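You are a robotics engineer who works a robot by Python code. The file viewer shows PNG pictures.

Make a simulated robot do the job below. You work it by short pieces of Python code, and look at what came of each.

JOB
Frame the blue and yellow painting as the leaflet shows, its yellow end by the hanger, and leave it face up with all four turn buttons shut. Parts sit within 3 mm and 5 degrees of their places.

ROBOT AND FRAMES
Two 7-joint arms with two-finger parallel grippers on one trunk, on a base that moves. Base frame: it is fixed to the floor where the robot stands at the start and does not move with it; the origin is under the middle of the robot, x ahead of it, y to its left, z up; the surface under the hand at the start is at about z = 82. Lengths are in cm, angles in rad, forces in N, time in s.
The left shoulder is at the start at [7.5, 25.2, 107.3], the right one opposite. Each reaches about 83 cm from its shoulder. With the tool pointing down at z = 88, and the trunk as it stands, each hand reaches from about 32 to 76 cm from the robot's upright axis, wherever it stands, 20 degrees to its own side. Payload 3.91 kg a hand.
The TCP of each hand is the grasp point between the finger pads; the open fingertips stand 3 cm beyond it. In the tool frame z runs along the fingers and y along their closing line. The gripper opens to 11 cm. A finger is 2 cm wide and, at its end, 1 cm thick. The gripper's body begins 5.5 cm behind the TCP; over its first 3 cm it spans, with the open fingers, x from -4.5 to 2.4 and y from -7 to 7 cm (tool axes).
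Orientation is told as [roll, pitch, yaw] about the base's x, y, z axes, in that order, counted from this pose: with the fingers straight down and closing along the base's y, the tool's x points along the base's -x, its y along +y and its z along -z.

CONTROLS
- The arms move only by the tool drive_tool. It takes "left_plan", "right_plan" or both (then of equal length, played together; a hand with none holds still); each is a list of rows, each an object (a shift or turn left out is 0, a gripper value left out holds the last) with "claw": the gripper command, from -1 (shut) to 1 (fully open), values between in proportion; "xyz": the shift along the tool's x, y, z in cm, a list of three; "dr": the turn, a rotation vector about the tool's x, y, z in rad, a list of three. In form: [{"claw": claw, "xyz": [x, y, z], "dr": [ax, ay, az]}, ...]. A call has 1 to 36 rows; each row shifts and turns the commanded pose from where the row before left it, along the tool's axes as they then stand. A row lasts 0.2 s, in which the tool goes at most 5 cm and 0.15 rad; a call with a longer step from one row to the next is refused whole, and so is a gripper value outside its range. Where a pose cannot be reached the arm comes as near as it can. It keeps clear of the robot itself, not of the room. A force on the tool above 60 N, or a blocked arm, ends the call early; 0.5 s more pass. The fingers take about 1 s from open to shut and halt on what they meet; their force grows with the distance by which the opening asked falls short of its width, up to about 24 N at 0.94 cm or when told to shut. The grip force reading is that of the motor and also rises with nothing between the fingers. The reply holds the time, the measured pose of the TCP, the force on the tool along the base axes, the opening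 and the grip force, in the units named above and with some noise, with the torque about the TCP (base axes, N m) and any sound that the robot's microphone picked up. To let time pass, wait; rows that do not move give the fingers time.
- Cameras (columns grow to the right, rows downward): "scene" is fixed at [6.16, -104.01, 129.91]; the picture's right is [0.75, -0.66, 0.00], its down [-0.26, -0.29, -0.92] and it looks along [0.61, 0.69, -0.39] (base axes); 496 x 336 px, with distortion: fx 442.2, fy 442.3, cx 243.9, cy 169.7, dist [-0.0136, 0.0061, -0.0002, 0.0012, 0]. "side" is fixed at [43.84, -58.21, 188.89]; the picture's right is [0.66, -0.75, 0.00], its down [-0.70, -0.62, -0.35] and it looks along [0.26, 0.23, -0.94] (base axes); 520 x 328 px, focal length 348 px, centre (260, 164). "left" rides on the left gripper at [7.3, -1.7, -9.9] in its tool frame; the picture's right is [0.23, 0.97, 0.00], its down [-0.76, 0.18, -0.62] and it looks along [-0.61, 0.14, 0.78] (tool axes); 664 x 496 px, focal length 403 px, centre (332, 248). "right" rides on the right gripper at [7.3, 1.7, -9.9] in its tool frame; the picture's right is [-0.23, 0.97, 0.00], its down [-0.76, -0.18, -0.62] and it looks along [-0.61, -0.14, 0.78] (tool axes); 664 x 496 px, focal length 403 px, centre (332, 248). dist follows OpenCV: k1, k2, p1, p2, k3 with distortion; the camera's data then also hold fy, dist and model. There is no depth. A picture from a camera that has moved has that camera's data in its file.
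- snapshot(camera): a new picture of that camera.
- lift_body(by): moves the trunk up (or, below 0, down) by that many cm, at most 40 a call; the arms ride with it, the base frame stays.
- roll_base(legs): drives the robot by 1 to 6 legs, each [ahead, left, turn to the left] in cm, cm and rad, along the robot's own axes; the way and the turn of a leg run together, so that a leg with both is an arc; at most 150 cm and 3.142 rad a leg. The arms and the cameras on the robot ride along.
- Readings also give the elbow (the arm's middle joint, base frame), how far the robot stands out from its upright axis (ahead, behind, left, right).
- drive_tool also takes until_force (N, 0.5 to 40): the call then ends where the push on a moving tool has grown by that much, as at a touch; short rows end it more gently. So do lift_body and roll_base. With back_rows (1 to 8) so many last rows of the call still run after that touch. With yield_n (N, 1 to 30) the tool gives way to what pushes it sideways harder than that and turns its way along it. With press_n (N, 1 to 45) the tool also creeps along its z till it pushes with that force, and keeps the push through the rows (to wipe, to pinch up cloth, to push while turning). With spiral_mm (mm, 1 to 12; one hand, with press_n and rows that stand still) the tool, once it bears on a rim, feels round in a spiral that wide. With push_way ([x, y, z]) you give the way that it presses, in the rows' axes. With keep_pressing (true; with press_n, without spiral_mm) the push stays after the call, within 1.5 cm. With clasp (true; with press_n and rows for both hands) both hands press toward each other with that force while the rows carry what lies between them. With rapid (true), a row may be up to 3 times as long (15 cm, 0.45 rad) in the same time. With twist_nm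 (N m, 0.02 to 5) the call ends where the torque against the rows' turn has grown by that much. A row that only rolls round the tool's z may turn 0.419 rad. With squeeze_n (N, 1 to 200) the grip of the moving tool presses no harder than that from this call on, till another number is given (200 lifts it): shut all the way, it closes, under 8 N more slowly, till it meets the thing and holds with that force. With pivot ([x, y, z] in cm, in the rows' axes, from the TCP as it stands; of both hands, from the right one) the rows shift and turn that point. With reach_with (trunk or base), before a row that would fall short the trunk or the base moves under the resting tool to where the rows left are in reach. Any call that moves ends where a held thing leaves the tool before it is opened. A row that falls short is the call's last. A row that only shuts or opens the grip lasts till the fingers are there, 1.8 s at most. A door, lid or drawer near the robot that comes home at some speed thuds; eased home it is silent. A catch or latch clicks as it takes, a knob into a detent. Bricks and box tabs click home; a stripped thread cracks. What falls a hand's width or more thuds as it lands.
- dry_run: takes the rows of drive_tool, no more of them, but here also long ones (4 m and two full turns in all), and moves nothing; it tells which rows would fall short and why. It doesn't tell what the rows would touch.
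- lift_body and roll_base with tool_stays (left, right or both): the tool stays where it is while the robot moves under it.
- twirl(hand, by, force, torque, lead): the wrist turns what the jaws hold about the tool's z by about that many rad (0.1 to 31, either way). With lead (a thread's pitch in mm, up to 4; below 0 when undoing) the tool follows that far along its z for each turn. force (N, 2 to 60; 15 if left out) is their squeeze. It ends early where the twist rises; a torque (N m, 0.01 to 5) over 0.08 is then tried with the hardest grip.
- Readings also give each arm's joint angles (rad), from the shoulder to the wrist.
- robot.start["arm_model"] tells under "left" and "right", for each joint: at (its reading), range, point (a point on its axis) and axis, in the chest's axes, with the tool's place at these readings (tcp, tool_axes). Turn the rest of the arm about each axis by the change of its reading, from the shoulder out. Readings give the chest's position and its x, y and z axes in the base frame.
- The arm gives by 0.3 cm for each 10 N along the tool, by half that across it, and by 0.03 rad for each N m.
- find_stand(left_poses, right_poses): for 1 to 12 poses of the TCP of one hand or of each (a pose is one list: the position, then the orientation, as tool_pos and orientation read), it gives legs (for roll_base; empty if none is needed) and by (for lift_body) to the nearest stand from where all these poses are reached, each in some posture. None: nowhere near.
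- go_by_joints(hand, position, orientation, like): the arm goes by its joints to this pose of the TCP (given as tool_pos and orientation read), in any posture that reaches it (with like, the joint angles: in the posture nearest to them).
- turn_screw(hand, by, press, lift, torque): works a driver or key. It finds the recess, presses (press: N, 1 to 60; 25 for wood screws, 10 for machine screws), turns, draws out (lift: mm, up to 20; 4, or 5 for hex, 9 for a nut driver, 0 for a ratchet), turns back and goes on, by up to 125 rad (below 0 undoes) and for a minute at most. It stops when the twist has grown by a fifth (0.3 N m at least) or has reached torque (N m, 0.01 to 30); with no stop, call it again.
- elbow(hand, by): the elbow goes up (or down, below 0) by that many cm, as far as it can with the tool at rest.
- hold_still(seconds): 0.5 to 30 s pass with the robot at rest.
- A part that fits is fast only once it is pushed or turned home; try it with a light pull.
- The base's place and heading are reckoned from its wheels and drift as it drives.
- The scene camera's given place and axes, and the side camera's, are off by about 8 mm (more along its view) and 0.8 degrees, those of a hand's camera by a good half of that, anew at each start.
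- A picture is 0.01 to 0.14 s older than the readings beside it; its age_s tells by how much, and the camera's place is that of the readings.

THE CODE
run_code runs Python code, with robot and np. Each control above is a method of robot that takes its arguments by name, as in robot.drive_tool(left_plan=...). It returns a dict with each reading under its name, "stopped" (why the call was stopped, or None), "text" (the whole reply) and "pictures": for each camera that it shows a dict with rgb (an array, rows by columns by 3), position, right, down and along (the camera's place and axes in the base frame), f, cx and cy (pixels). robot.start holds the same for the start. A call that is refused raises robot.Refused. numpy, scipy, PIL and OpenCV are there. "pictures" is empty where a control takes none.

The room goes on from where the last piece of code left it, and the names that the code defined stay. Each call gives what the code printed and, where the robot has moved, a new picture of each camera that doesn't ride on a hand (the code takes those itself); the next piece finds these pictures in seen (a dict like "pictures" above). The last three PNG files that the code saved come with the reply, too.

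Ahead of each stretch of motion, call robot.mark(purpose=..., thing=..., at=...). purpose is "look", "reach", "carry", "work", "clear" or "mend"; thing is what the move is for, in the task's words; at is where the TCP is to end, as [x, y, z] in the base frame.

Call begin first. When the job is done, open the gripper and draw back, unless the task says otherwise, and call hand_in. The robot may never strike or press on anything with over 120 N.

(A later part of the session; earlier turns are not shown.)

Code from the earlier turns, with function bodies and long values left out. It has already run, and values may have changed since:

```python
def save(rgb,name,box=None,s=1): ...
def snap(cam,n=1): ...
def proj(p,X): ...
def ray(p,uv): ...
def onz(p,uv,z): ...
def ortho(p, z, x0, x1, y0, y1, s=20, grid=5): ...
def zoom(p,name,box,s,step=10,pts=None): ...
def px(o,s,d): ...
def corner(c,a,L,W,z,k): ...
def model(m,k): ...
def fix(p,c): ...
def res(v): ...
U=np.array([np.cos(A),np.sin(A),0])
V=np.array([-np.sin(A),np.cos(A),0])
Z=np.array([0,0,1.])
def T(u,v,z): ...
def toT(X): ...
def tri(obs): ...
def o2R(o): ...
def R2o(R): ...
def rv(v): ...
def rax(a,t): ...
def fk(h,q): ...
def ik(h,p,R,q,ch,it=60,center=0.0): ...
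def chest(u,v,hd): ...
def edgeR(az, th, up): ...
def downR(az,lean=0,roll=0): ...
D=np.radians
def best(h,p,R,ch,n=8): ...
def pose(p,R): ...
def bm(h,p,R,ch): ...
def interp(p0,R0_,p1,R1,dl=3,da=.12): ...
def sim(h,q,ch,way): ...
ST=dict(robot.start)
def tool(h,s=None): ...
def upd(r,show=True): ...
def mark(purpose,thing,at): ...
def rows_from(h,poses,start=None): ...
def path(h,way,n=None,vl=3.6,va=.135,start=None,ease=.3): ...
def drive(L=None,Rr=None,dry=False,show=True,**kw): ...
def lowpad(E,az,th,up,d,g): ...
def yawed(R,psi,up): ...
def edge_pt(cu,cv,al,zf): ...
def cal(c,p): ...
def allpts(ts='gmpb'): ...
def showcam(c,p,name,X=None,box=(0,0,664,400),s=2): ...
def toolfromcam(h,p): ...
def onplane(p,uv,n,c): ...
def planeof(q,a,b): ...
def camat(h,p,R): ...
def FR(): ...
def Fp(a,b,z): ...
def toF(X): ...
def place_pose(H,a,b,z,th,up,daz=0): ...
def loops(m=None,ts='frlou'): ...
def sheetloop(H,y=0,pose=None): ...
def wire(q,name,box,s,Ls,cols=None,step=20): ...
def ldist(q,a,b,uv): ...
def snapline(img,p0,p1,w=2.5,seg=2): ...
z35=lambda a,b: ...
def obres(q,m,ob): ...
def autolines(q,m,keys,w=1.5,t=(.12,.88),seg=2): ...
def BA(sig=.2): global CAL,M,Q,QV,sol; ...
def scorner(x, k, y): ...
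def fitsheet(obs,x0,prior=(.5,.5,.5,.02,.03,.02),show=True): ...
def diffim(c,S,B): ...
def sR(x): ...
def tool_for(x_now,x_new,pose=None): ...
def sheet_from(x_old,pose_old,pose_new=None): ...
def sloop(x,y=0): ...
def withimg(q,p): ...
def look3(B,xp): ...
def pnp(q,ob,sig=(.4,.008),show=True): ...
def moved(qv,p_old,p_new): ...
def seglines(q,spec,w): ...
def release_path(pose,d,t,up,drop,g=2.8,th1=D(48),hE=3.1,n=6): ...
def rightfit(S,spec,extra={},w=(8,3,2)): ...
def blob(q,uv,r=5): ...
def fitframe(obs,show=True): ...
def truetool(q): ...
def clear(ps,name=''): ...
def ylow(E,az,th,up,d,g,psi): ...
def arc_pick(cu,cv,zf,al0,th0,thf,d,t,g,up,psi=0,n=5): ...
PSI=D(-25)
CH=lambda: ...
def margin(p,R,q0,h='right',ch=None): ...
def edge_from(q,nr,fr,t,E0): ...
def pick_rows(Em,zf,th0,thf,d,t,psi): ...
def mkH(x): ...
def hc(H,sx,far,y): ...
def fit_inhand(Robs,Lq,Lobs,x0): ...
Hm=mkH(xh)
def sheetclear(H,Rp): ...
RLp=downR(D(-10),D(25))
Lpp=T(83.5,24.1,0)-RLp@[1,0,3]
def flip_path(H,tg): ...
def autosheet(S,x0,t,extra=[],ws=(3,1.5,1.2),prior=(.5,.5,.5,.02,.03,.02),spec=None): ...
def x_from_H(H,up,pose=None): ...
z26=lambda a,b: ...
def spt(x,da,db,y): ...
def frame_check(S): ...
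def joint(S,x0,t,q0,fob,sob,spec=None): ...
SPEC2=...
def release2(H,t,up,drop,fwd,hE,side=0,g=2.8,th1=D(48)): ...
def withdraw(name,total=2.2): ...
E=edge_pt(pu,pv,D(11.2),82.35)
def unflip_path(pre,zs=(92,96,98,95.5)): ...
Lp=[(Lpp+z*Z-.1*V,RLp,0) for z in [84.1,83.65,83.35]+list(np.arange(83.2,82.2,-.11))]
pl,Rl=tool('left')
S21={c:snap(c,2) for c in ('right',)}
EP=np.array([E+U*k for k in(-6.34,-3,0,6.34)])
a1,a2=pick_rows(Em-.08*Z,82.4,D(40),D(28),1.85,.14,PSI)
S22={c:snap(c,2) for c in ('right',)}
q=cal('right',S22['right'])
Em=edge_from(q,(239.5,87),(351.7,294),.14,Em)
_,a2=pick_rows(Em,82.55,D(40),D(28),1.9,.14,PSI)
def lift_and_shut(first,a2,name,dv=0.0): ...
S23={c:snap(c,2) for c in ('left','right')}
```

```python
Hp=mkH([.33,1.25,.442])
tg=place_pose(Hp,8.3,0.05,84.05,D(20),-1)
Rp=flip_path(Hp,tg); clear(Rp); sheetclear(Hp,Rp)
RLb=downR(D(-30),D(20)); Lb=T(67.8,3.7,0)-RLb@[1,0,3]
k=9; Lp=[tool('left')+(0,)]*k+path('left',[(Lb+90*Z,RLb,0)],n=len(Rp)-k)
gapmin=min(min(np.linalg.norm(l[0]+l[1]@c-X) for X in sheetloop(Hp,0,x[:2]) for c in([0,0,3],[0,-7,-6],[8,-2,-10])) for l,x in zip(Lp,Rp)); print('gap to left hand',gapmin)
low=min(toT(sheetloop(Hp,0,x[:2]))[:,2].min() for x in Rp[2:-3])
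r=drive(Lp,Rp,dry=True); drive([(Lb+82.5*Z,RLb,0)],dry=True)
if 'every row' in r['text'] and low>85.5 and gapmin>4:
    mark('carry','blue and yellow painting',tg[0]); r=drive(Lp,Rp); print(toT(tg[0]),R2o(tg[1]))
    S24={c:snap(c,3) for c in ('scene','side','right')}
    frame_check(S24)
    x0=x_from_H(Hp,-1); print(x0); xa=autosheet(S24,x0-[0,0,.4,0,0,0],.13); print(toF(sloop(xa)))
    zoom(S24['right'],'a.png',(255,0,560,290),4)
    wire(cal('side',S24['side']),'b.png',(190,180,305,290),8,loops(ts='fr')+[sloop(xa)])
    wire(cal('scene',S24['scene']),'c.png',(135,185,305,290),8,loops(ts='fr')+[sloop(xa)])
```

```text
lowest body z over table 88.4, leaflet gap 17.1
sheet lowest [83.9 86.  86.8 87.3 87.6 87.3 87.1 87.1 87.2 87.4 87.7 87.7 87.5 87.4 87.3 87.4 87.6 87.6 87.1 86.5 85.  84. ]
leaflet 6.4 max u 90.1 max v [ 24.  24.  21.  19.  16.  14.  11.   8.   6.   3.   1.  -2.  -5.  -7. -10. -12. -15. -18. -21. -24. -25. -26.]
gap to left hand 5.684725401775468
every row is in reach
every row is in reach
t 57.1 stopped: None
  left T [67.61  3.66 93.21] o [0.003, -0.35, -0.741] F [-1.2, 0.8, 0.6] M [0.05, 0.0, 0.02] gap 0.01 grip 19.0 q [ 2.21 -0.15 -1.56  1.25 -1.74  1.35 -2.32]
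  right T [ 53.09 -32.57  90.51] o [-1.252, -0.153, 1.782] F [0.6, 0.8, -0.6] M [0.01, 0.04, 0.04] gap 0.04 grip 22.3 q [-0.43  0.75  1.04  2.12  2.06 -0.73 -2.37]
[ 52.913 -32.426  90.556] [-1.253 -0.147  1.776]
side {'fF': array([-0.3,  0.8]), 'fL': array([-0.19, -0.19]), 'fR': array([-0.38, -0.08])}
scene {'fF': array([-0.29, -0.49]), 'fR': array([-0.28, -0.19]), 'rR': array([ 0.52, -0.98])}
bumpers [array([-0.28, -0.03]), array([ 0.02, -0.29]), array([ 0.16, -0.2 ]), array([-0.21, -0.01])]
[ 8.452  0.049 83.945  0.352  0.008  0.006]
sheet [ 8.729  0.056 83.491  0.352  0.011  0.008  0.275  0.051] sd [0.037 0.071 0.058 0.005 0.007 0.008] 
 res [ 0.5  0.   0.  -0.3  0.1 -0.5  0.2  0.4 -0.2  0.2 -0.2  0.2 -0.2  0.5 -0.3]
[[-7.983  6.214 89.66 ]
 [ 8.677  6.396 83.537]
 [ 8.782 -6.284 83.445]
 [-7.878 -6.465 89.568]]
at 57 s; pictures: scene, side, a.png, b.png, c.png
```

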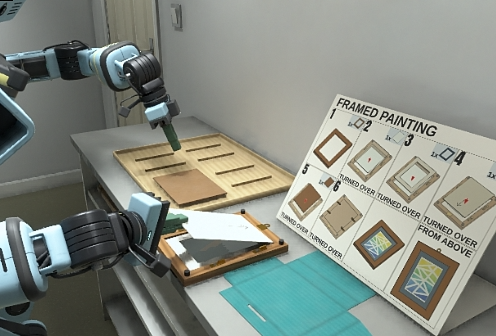

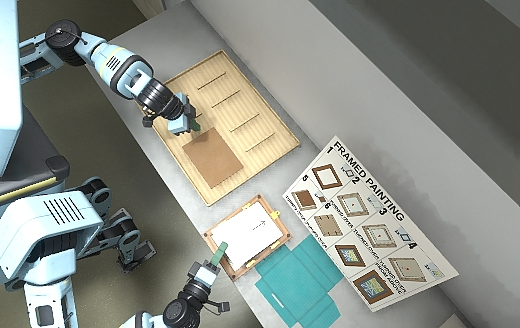

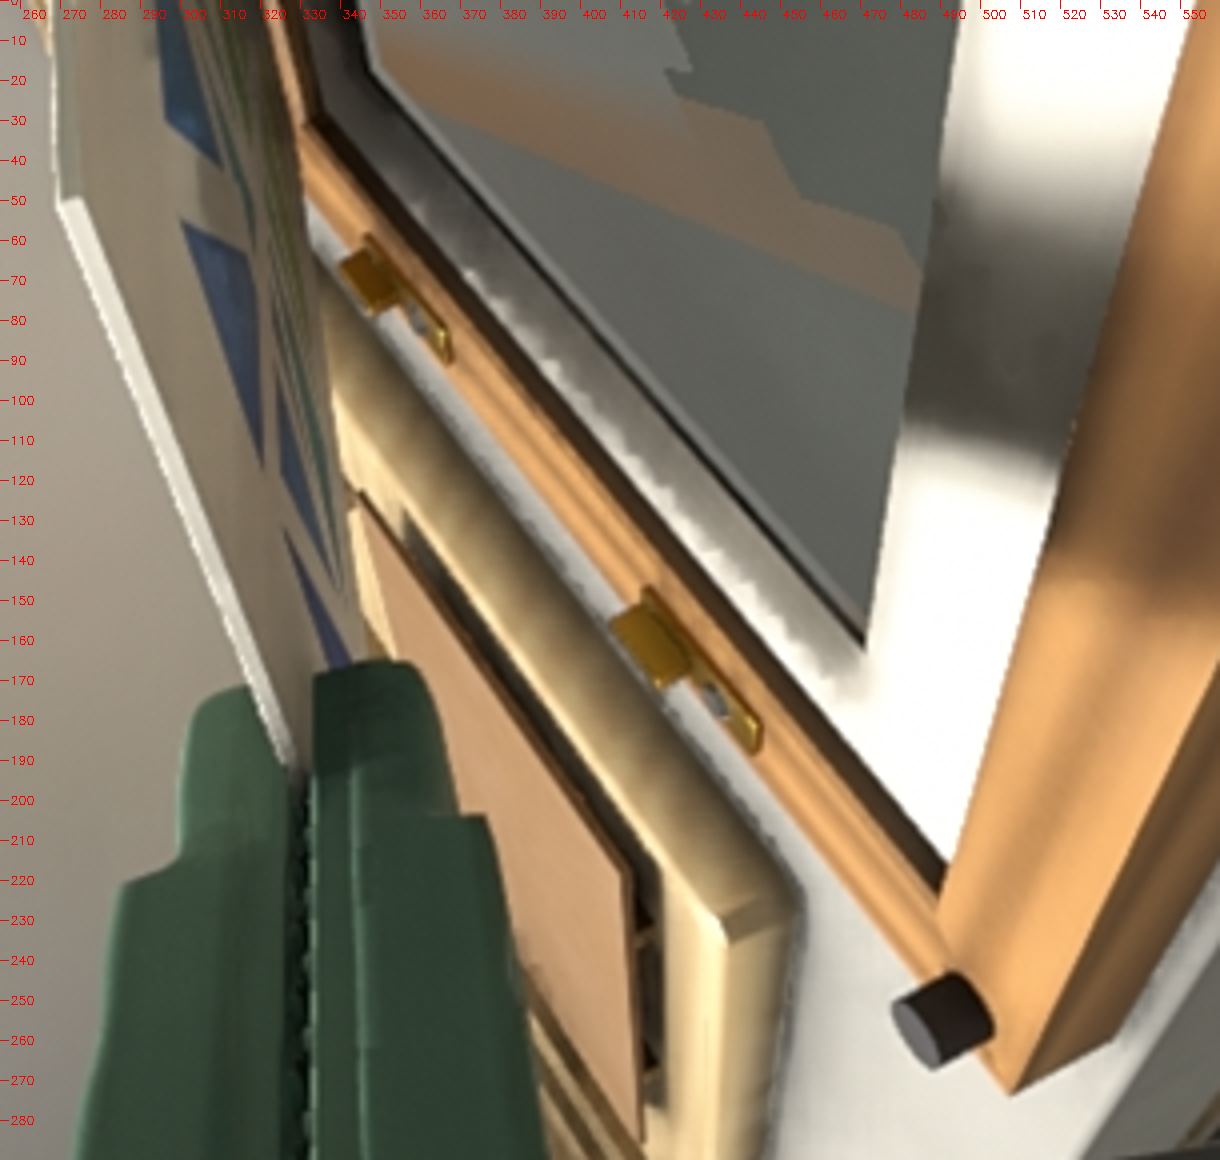

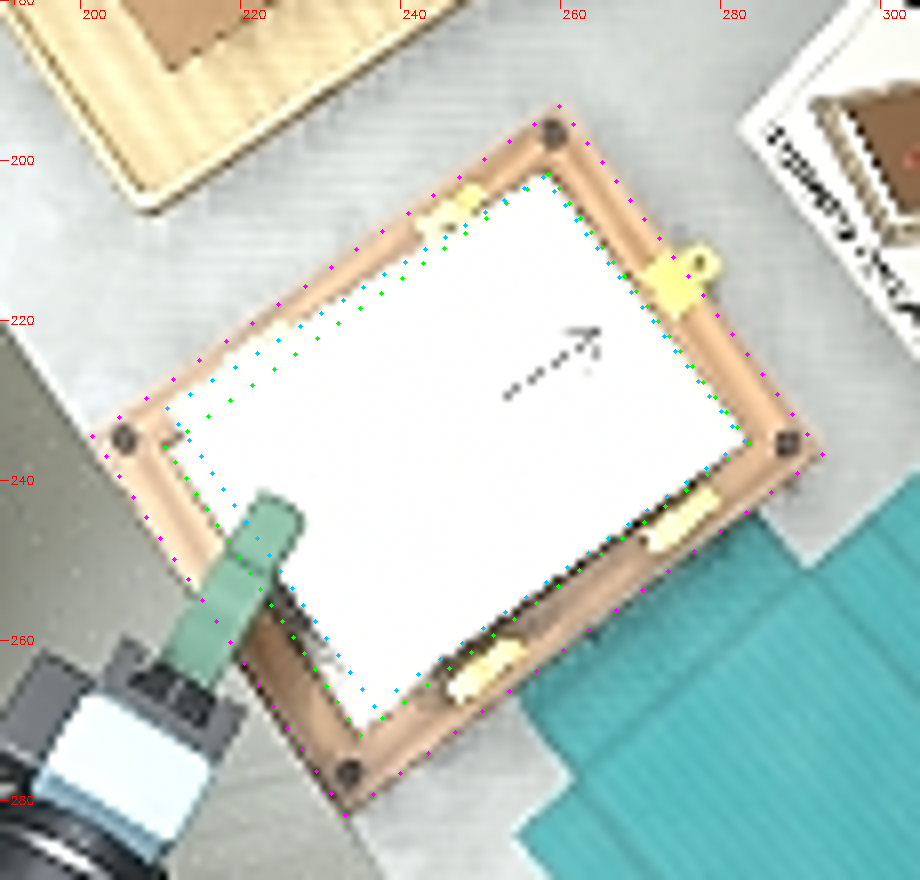

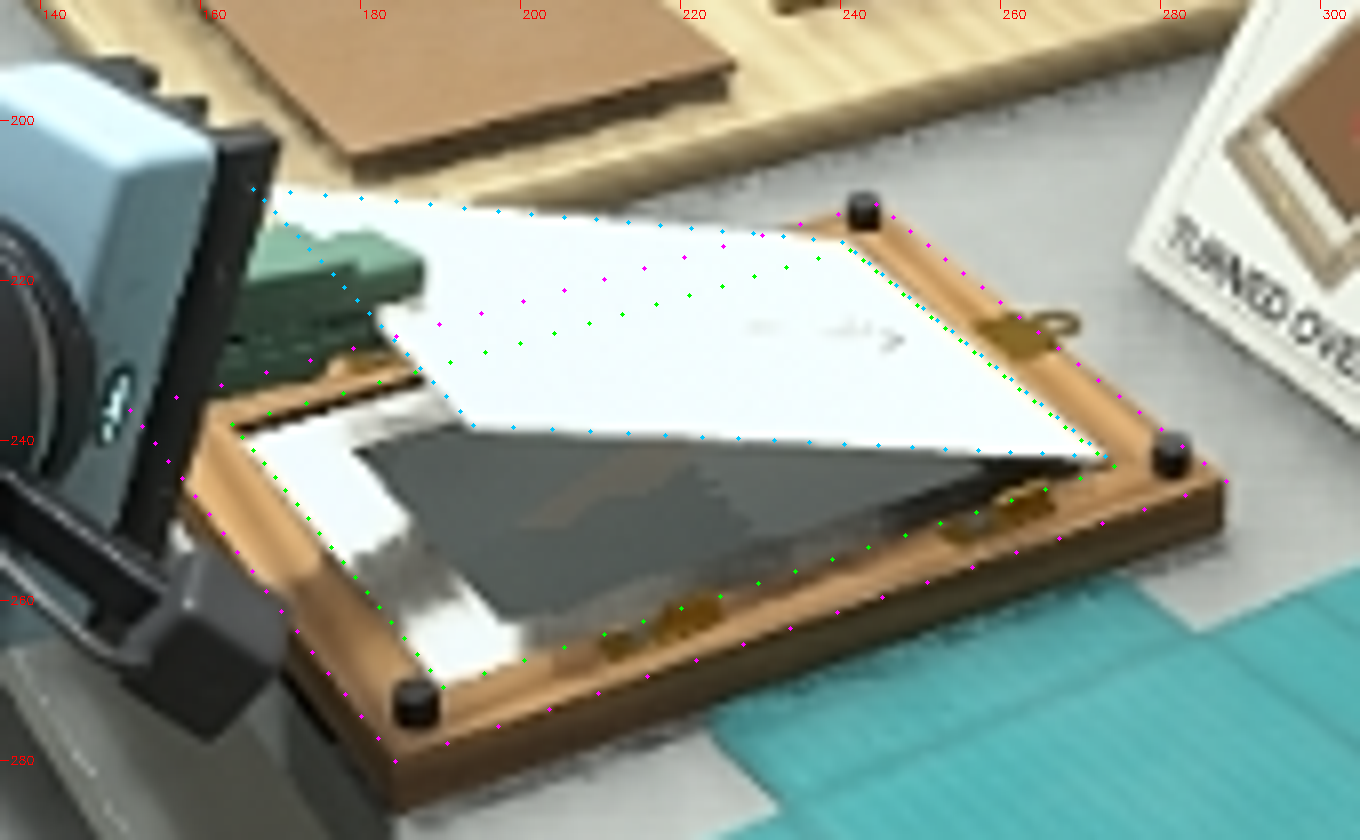

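```python
xs=xa.copy(); xs[5]=.004; th=xs[3]
w=[tool_for(xs,np.array(x)) for x in([8.66,-.07,83.43,th,.005,-.018],[8.62,-.07,83.3,th,0,-.028],[8.62,.08,83.27,th,0,-.028],[8.66,.1,83.15,th,0,-.014],[8.74,.06,83.02,th,0,0])]
pose24=tool('right')
mark('carry','blue and yellow painting',w[-1][0])
r=drive(Rr=w,until_force=5)
xp=sheet_from(xs,pose24); print(xp,'M table',toT(ST['right_moment']))
S25={c:snap(c,3) for c in ('scene','side','right')}
frame_check(S25)
xa=autosheet(S25,xp,.13,spec=SPEC2,ws=(1.8,1.2,1)); print(toF(sloop(xa)))
zoom(S25['right'],'a.png',(255,0,560,290),4)
zoom(S25['side'],'b.png',(190,180,305,290),8)
zoom(S25['scene'],'c.png',(135,185,305,290),8)
```

```text
t 58.4 stopped: None
  left T [67.62  3.67 93.23] o [0.001, -0.35, -0.741] F [0.0, 0.6, -0.8] M [0.03, -0.04, -0.01] gap 0.01 grip 18.9 q [ 2.21 -0.15 -1.56  1.25 -1.74  1.35 -2.32]
  right T [ 52.91 -32.26  90.02] o [-1.248, -0.145, 1.77] F [0.5, -1.1, -0.8] M [0.03, 0.01, -0.01] gap 0.04 grip 22.8 q [-0.45  0.74  1.04  2.14  2.05 -0.7  -2.37]
[ 8.55   0.096 82.992  0.353 -0.004 -0.005] M table [ 0.027  0.016 -0.01 ]
side {'fF': array([-0.3,  0.8]), 'fL': array([-0.19, -0.19]), 'fR': array([-0.28, -0.08])}
scene {'fF': array([-0.29, -0.49]), 'fR': array([-0.28, -0.19]), 'rR': array([-0.58, -0.58])}
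bumpers [array([-0.27, -0.02]), array([ 0.02, -0.29]), array([ 0.16, -0.21]), array([-0.15, -0.03])]
sheet [ 8.637  0.104 83.029  0.35  -0.007 -0.002  0.529 -0.035] sd [0.042 0.09  0.06  0.005 0.008 0.008] 
 res [ 1.1  1.9 -0.4 -1.7 -0.3 -1.   1.   0.3 -0.4 -0.4  0.8 -0.1 -0.3  0.2  0.2]
[[-7.994  6.563 89.108]
 [ 8.678  6.444 83.017]
 [ 8.596 -6.236 83.04 ]
 [-8.076 -6.117 89.131]]
at 58 s; pictures: scene, side, a.png, b.png, c.png
```

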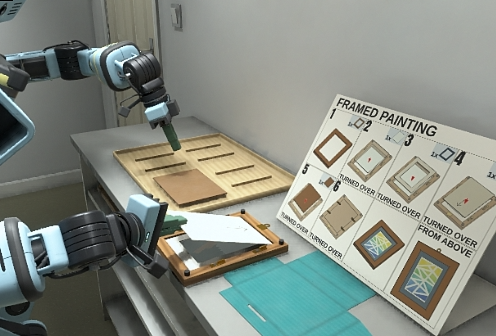

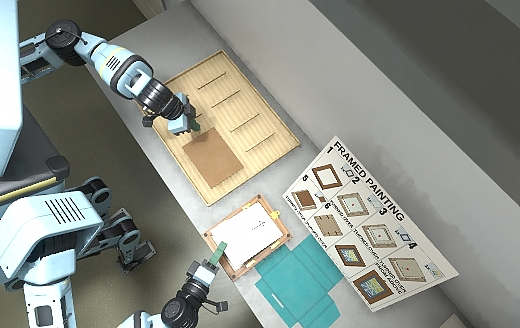

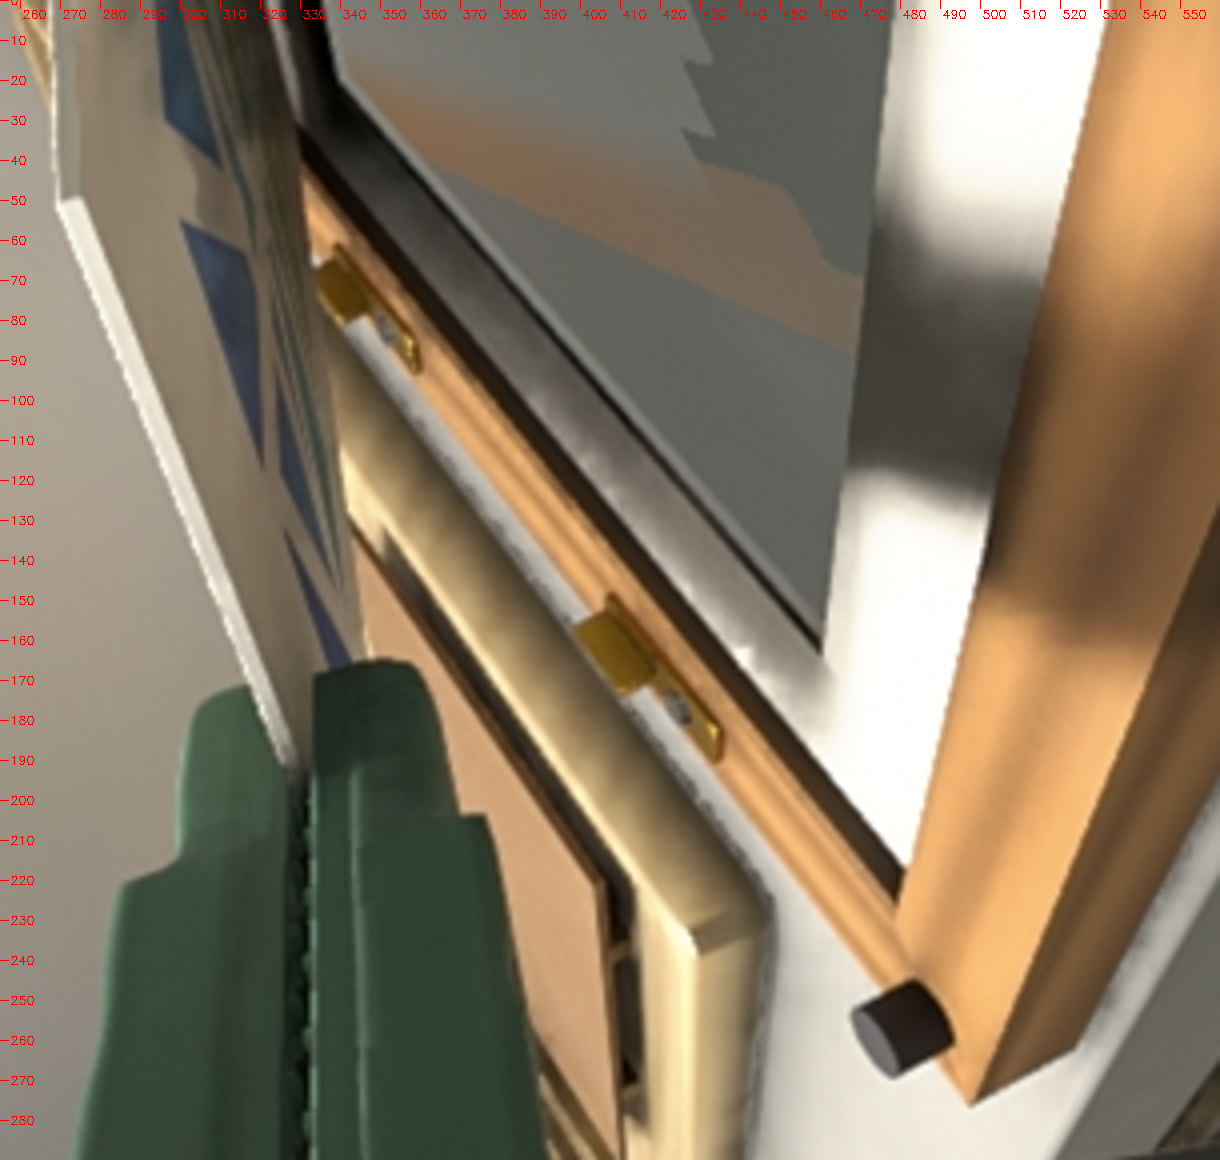

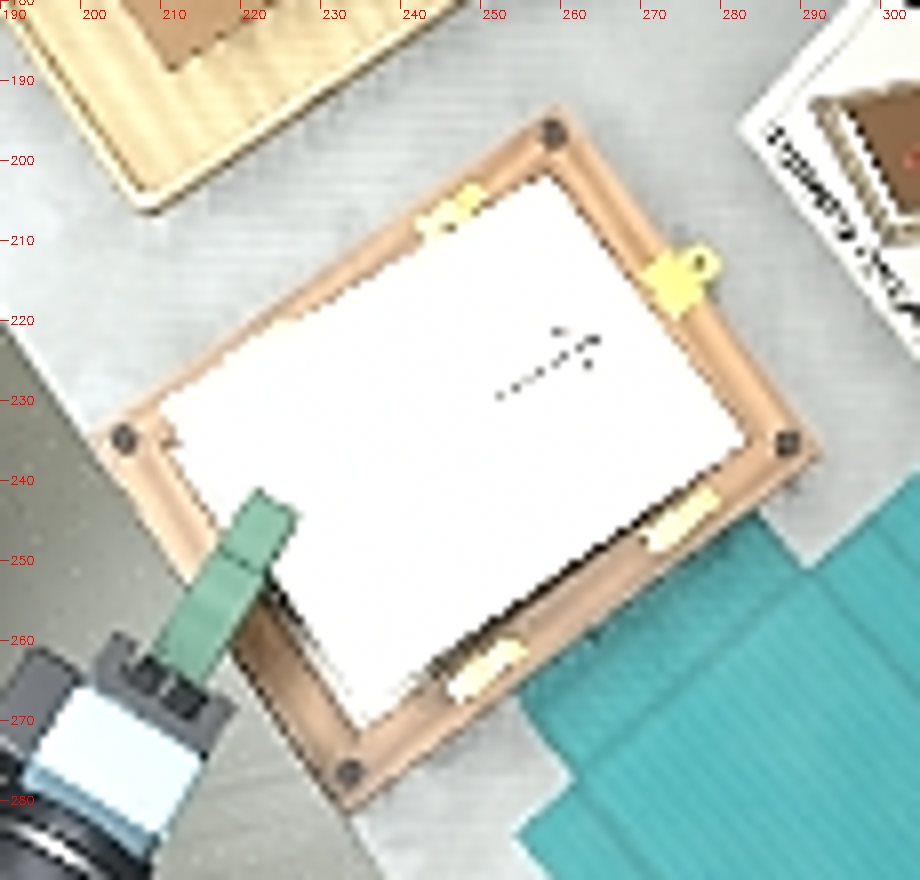

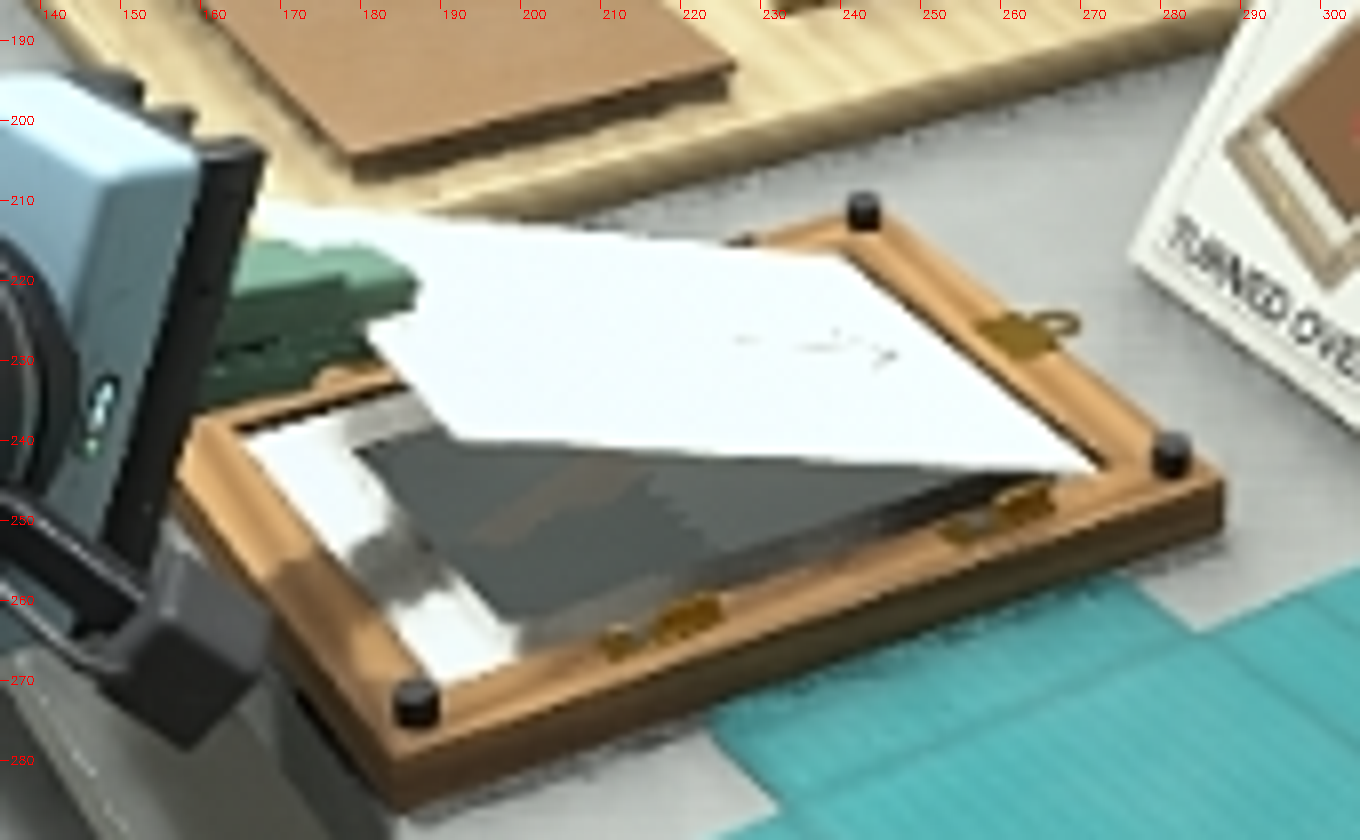

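```python
Rp=release2(Hp,.13,-1,0.03,.33,3.2,-.13)
mark('carry','blue and yellow painting',Rp[-1][0])
r=drive(Rr=Rp,until_force=8); print(toT(Rp[-1][0]))
S26={c:snap(c,3) for c in ('scene','side','right')}
frame_check(S26)
SPEC4={'side':[('F',.1,.9),('L',.1,.8),('R',.1,.8),('N',.05,.25)],'scene':[('F',.1,.75),('L',.45,.85)]}
xa=autosheet(S26,np.array([8.85,0.05,82.99,D(10),0,0]),.13,spec=SPEC4,ws=(2,1.2,1),prior=(.3,.15,.05,.03,.02,.003)); print(toF(sloop(xa)))
p,R=tool('right'); print('finger lowest (reported)',min((p+R@[x,y,3])[2] for x in(-1,1) for y in(1.4,2.4)))
zoom(S26['right'],'a.png',(100,0,600,380),2.6,20)
zoom(S26['side'],'b.png',(190,180,305,290),8)
zoom(S26['scene'],'c.png',(135,185,305,290),8)
```

```text
t 61.0 stopped: None
  left T [67.61  3.67 93.22] o [0.001, -0.35, -0.741] F [-0.6, -0.7, 0.2] M [0.0, 0.01, 0.02] gap 0.01 grip 18.7 q [ 2.21 -0.15 -1.56  1.25 -1.74  1.35 -2.32]
  right T [ 53.96 -32.54  88.44] o [-0.783, -0.323, 1.659] F [-0.5, -1.0, 0.2] M [-0.02, 0.0, 0.02] gap 2.86 grip 0.4 q [-0.74  1.03  1.23  2.08  1.92 -0.87 -1.86]
[ 53.798 -32.386  88.438]
side {'fF': array([-0.4,  0.8]), 'fL': array([-0.19, -0.19]), 'fR': array([-0.38, -0.08])}
scene {'fF': array([-0.29, -0.59]), 'fR': array([-0.38, -0.19]), 'rR': array([-0.58,  0.02])}
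bumpers [array([-0.07, -0.04]), array([-0.01, -0.3 ]), array([ 0.16, -0.2 ]), array([-0.04,  0.05])]
sheet [ 8.882  0.058 82.978  0.165 -0.001 -0.     0.223 -0.292] sd [0.043 0.078 0.048 0.011 0.008 0.003] 
 res [ 0.4  0.4  0.2 -0.6  0.  -0.4  0.2 -0.  -0.4 -0. ]
[[-8.623  6.41  85.888]
 [ 8.887  6.398 82.978]
 [ 8.878 -6.282 82.979]
 [-8.632 -6.27  85.889]]
finger lowest (reported) 84.50071410680691
at 61 s; pictures: scene, side, a.png, b.png, c.png
```

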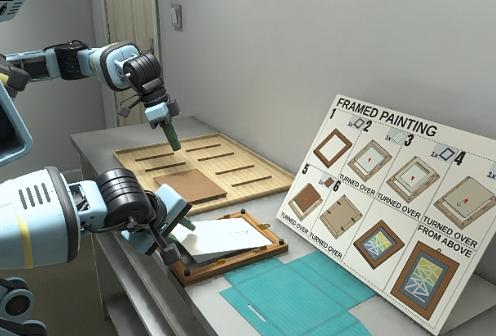

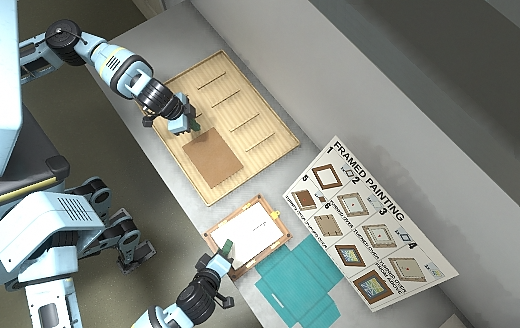

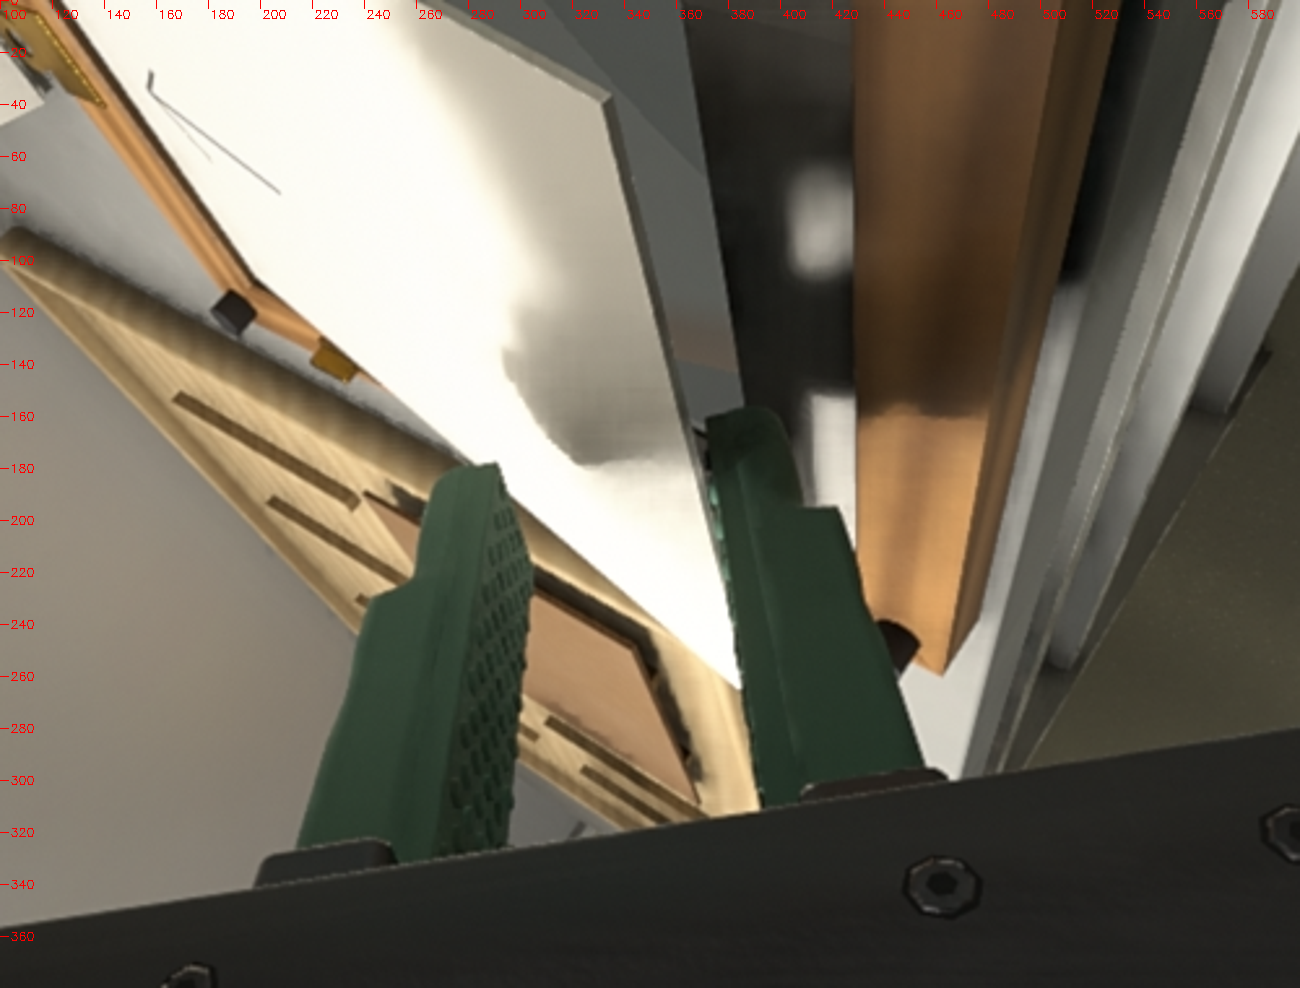

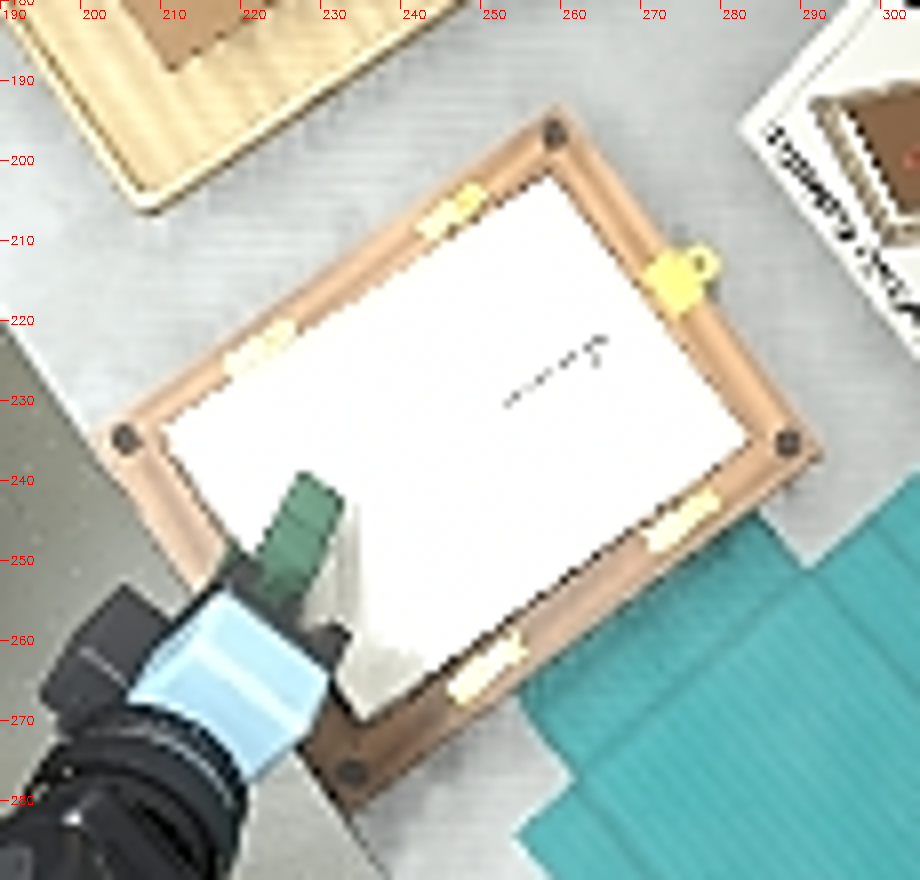

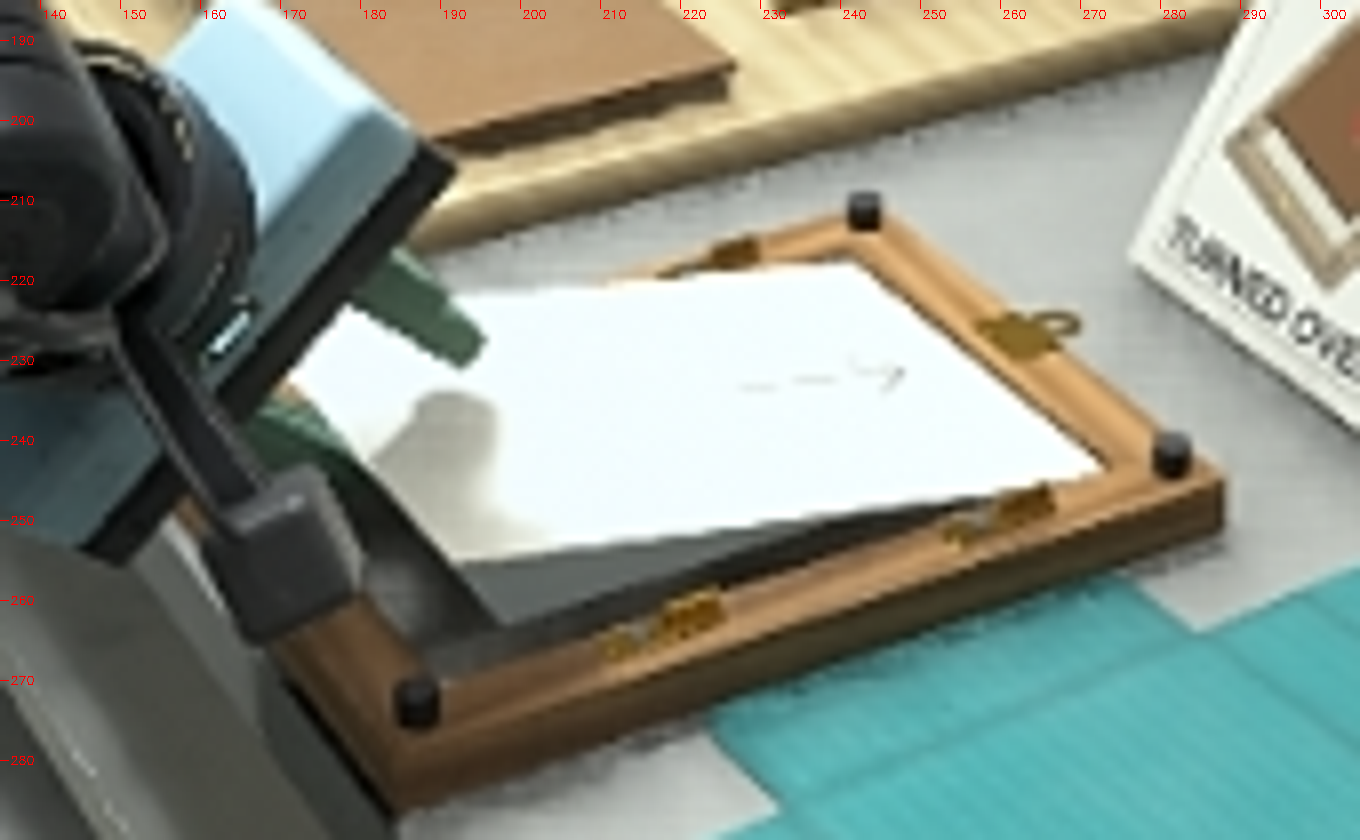

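```python
S27=withdraw('blue and yellow painting')
```

```text
t 62.5 stopped: None
  left T [67.59  3.68 93.24] o [0.001, -0.35, -0.741] F [0.6, -0.2, 0.5] M [-0.01, 0.0, 0.02] gap 0.01 grip 18.6 q [ 2.21 -0.15 -1.56  1.25 -1.74  1.35 -2.32]
  right T [ 51.65 -32.37  88.64] o [-0.785, -0.321, 1.66] F [-0.4, 0.6, 0.4] M [-0.02, -0.01, -0.01] gap 2.86 grip 0.1 q [-0.74  0.95  1.25  2.13  1.92 -0.9  -1.88]
9]]
side {'fF': array([-0.4,  0.8]), 'fL': array([-0.19, -0.19]), 'fR': array([-0.18, -0.08])}
scene {'fF': array([-0.39, -0.59]), 'fR': array([-0.28, -0.09]), 'rR': array([-0.08, -0.08])}
bumpers [array([-0.09, -0.04]), array([-0.01, -0.31]), array([ 0.16, -0.2 ]), array([-0.04, -0.01])]
at 63 s; pictures: scene, side, a.png, b.png, c.png
```

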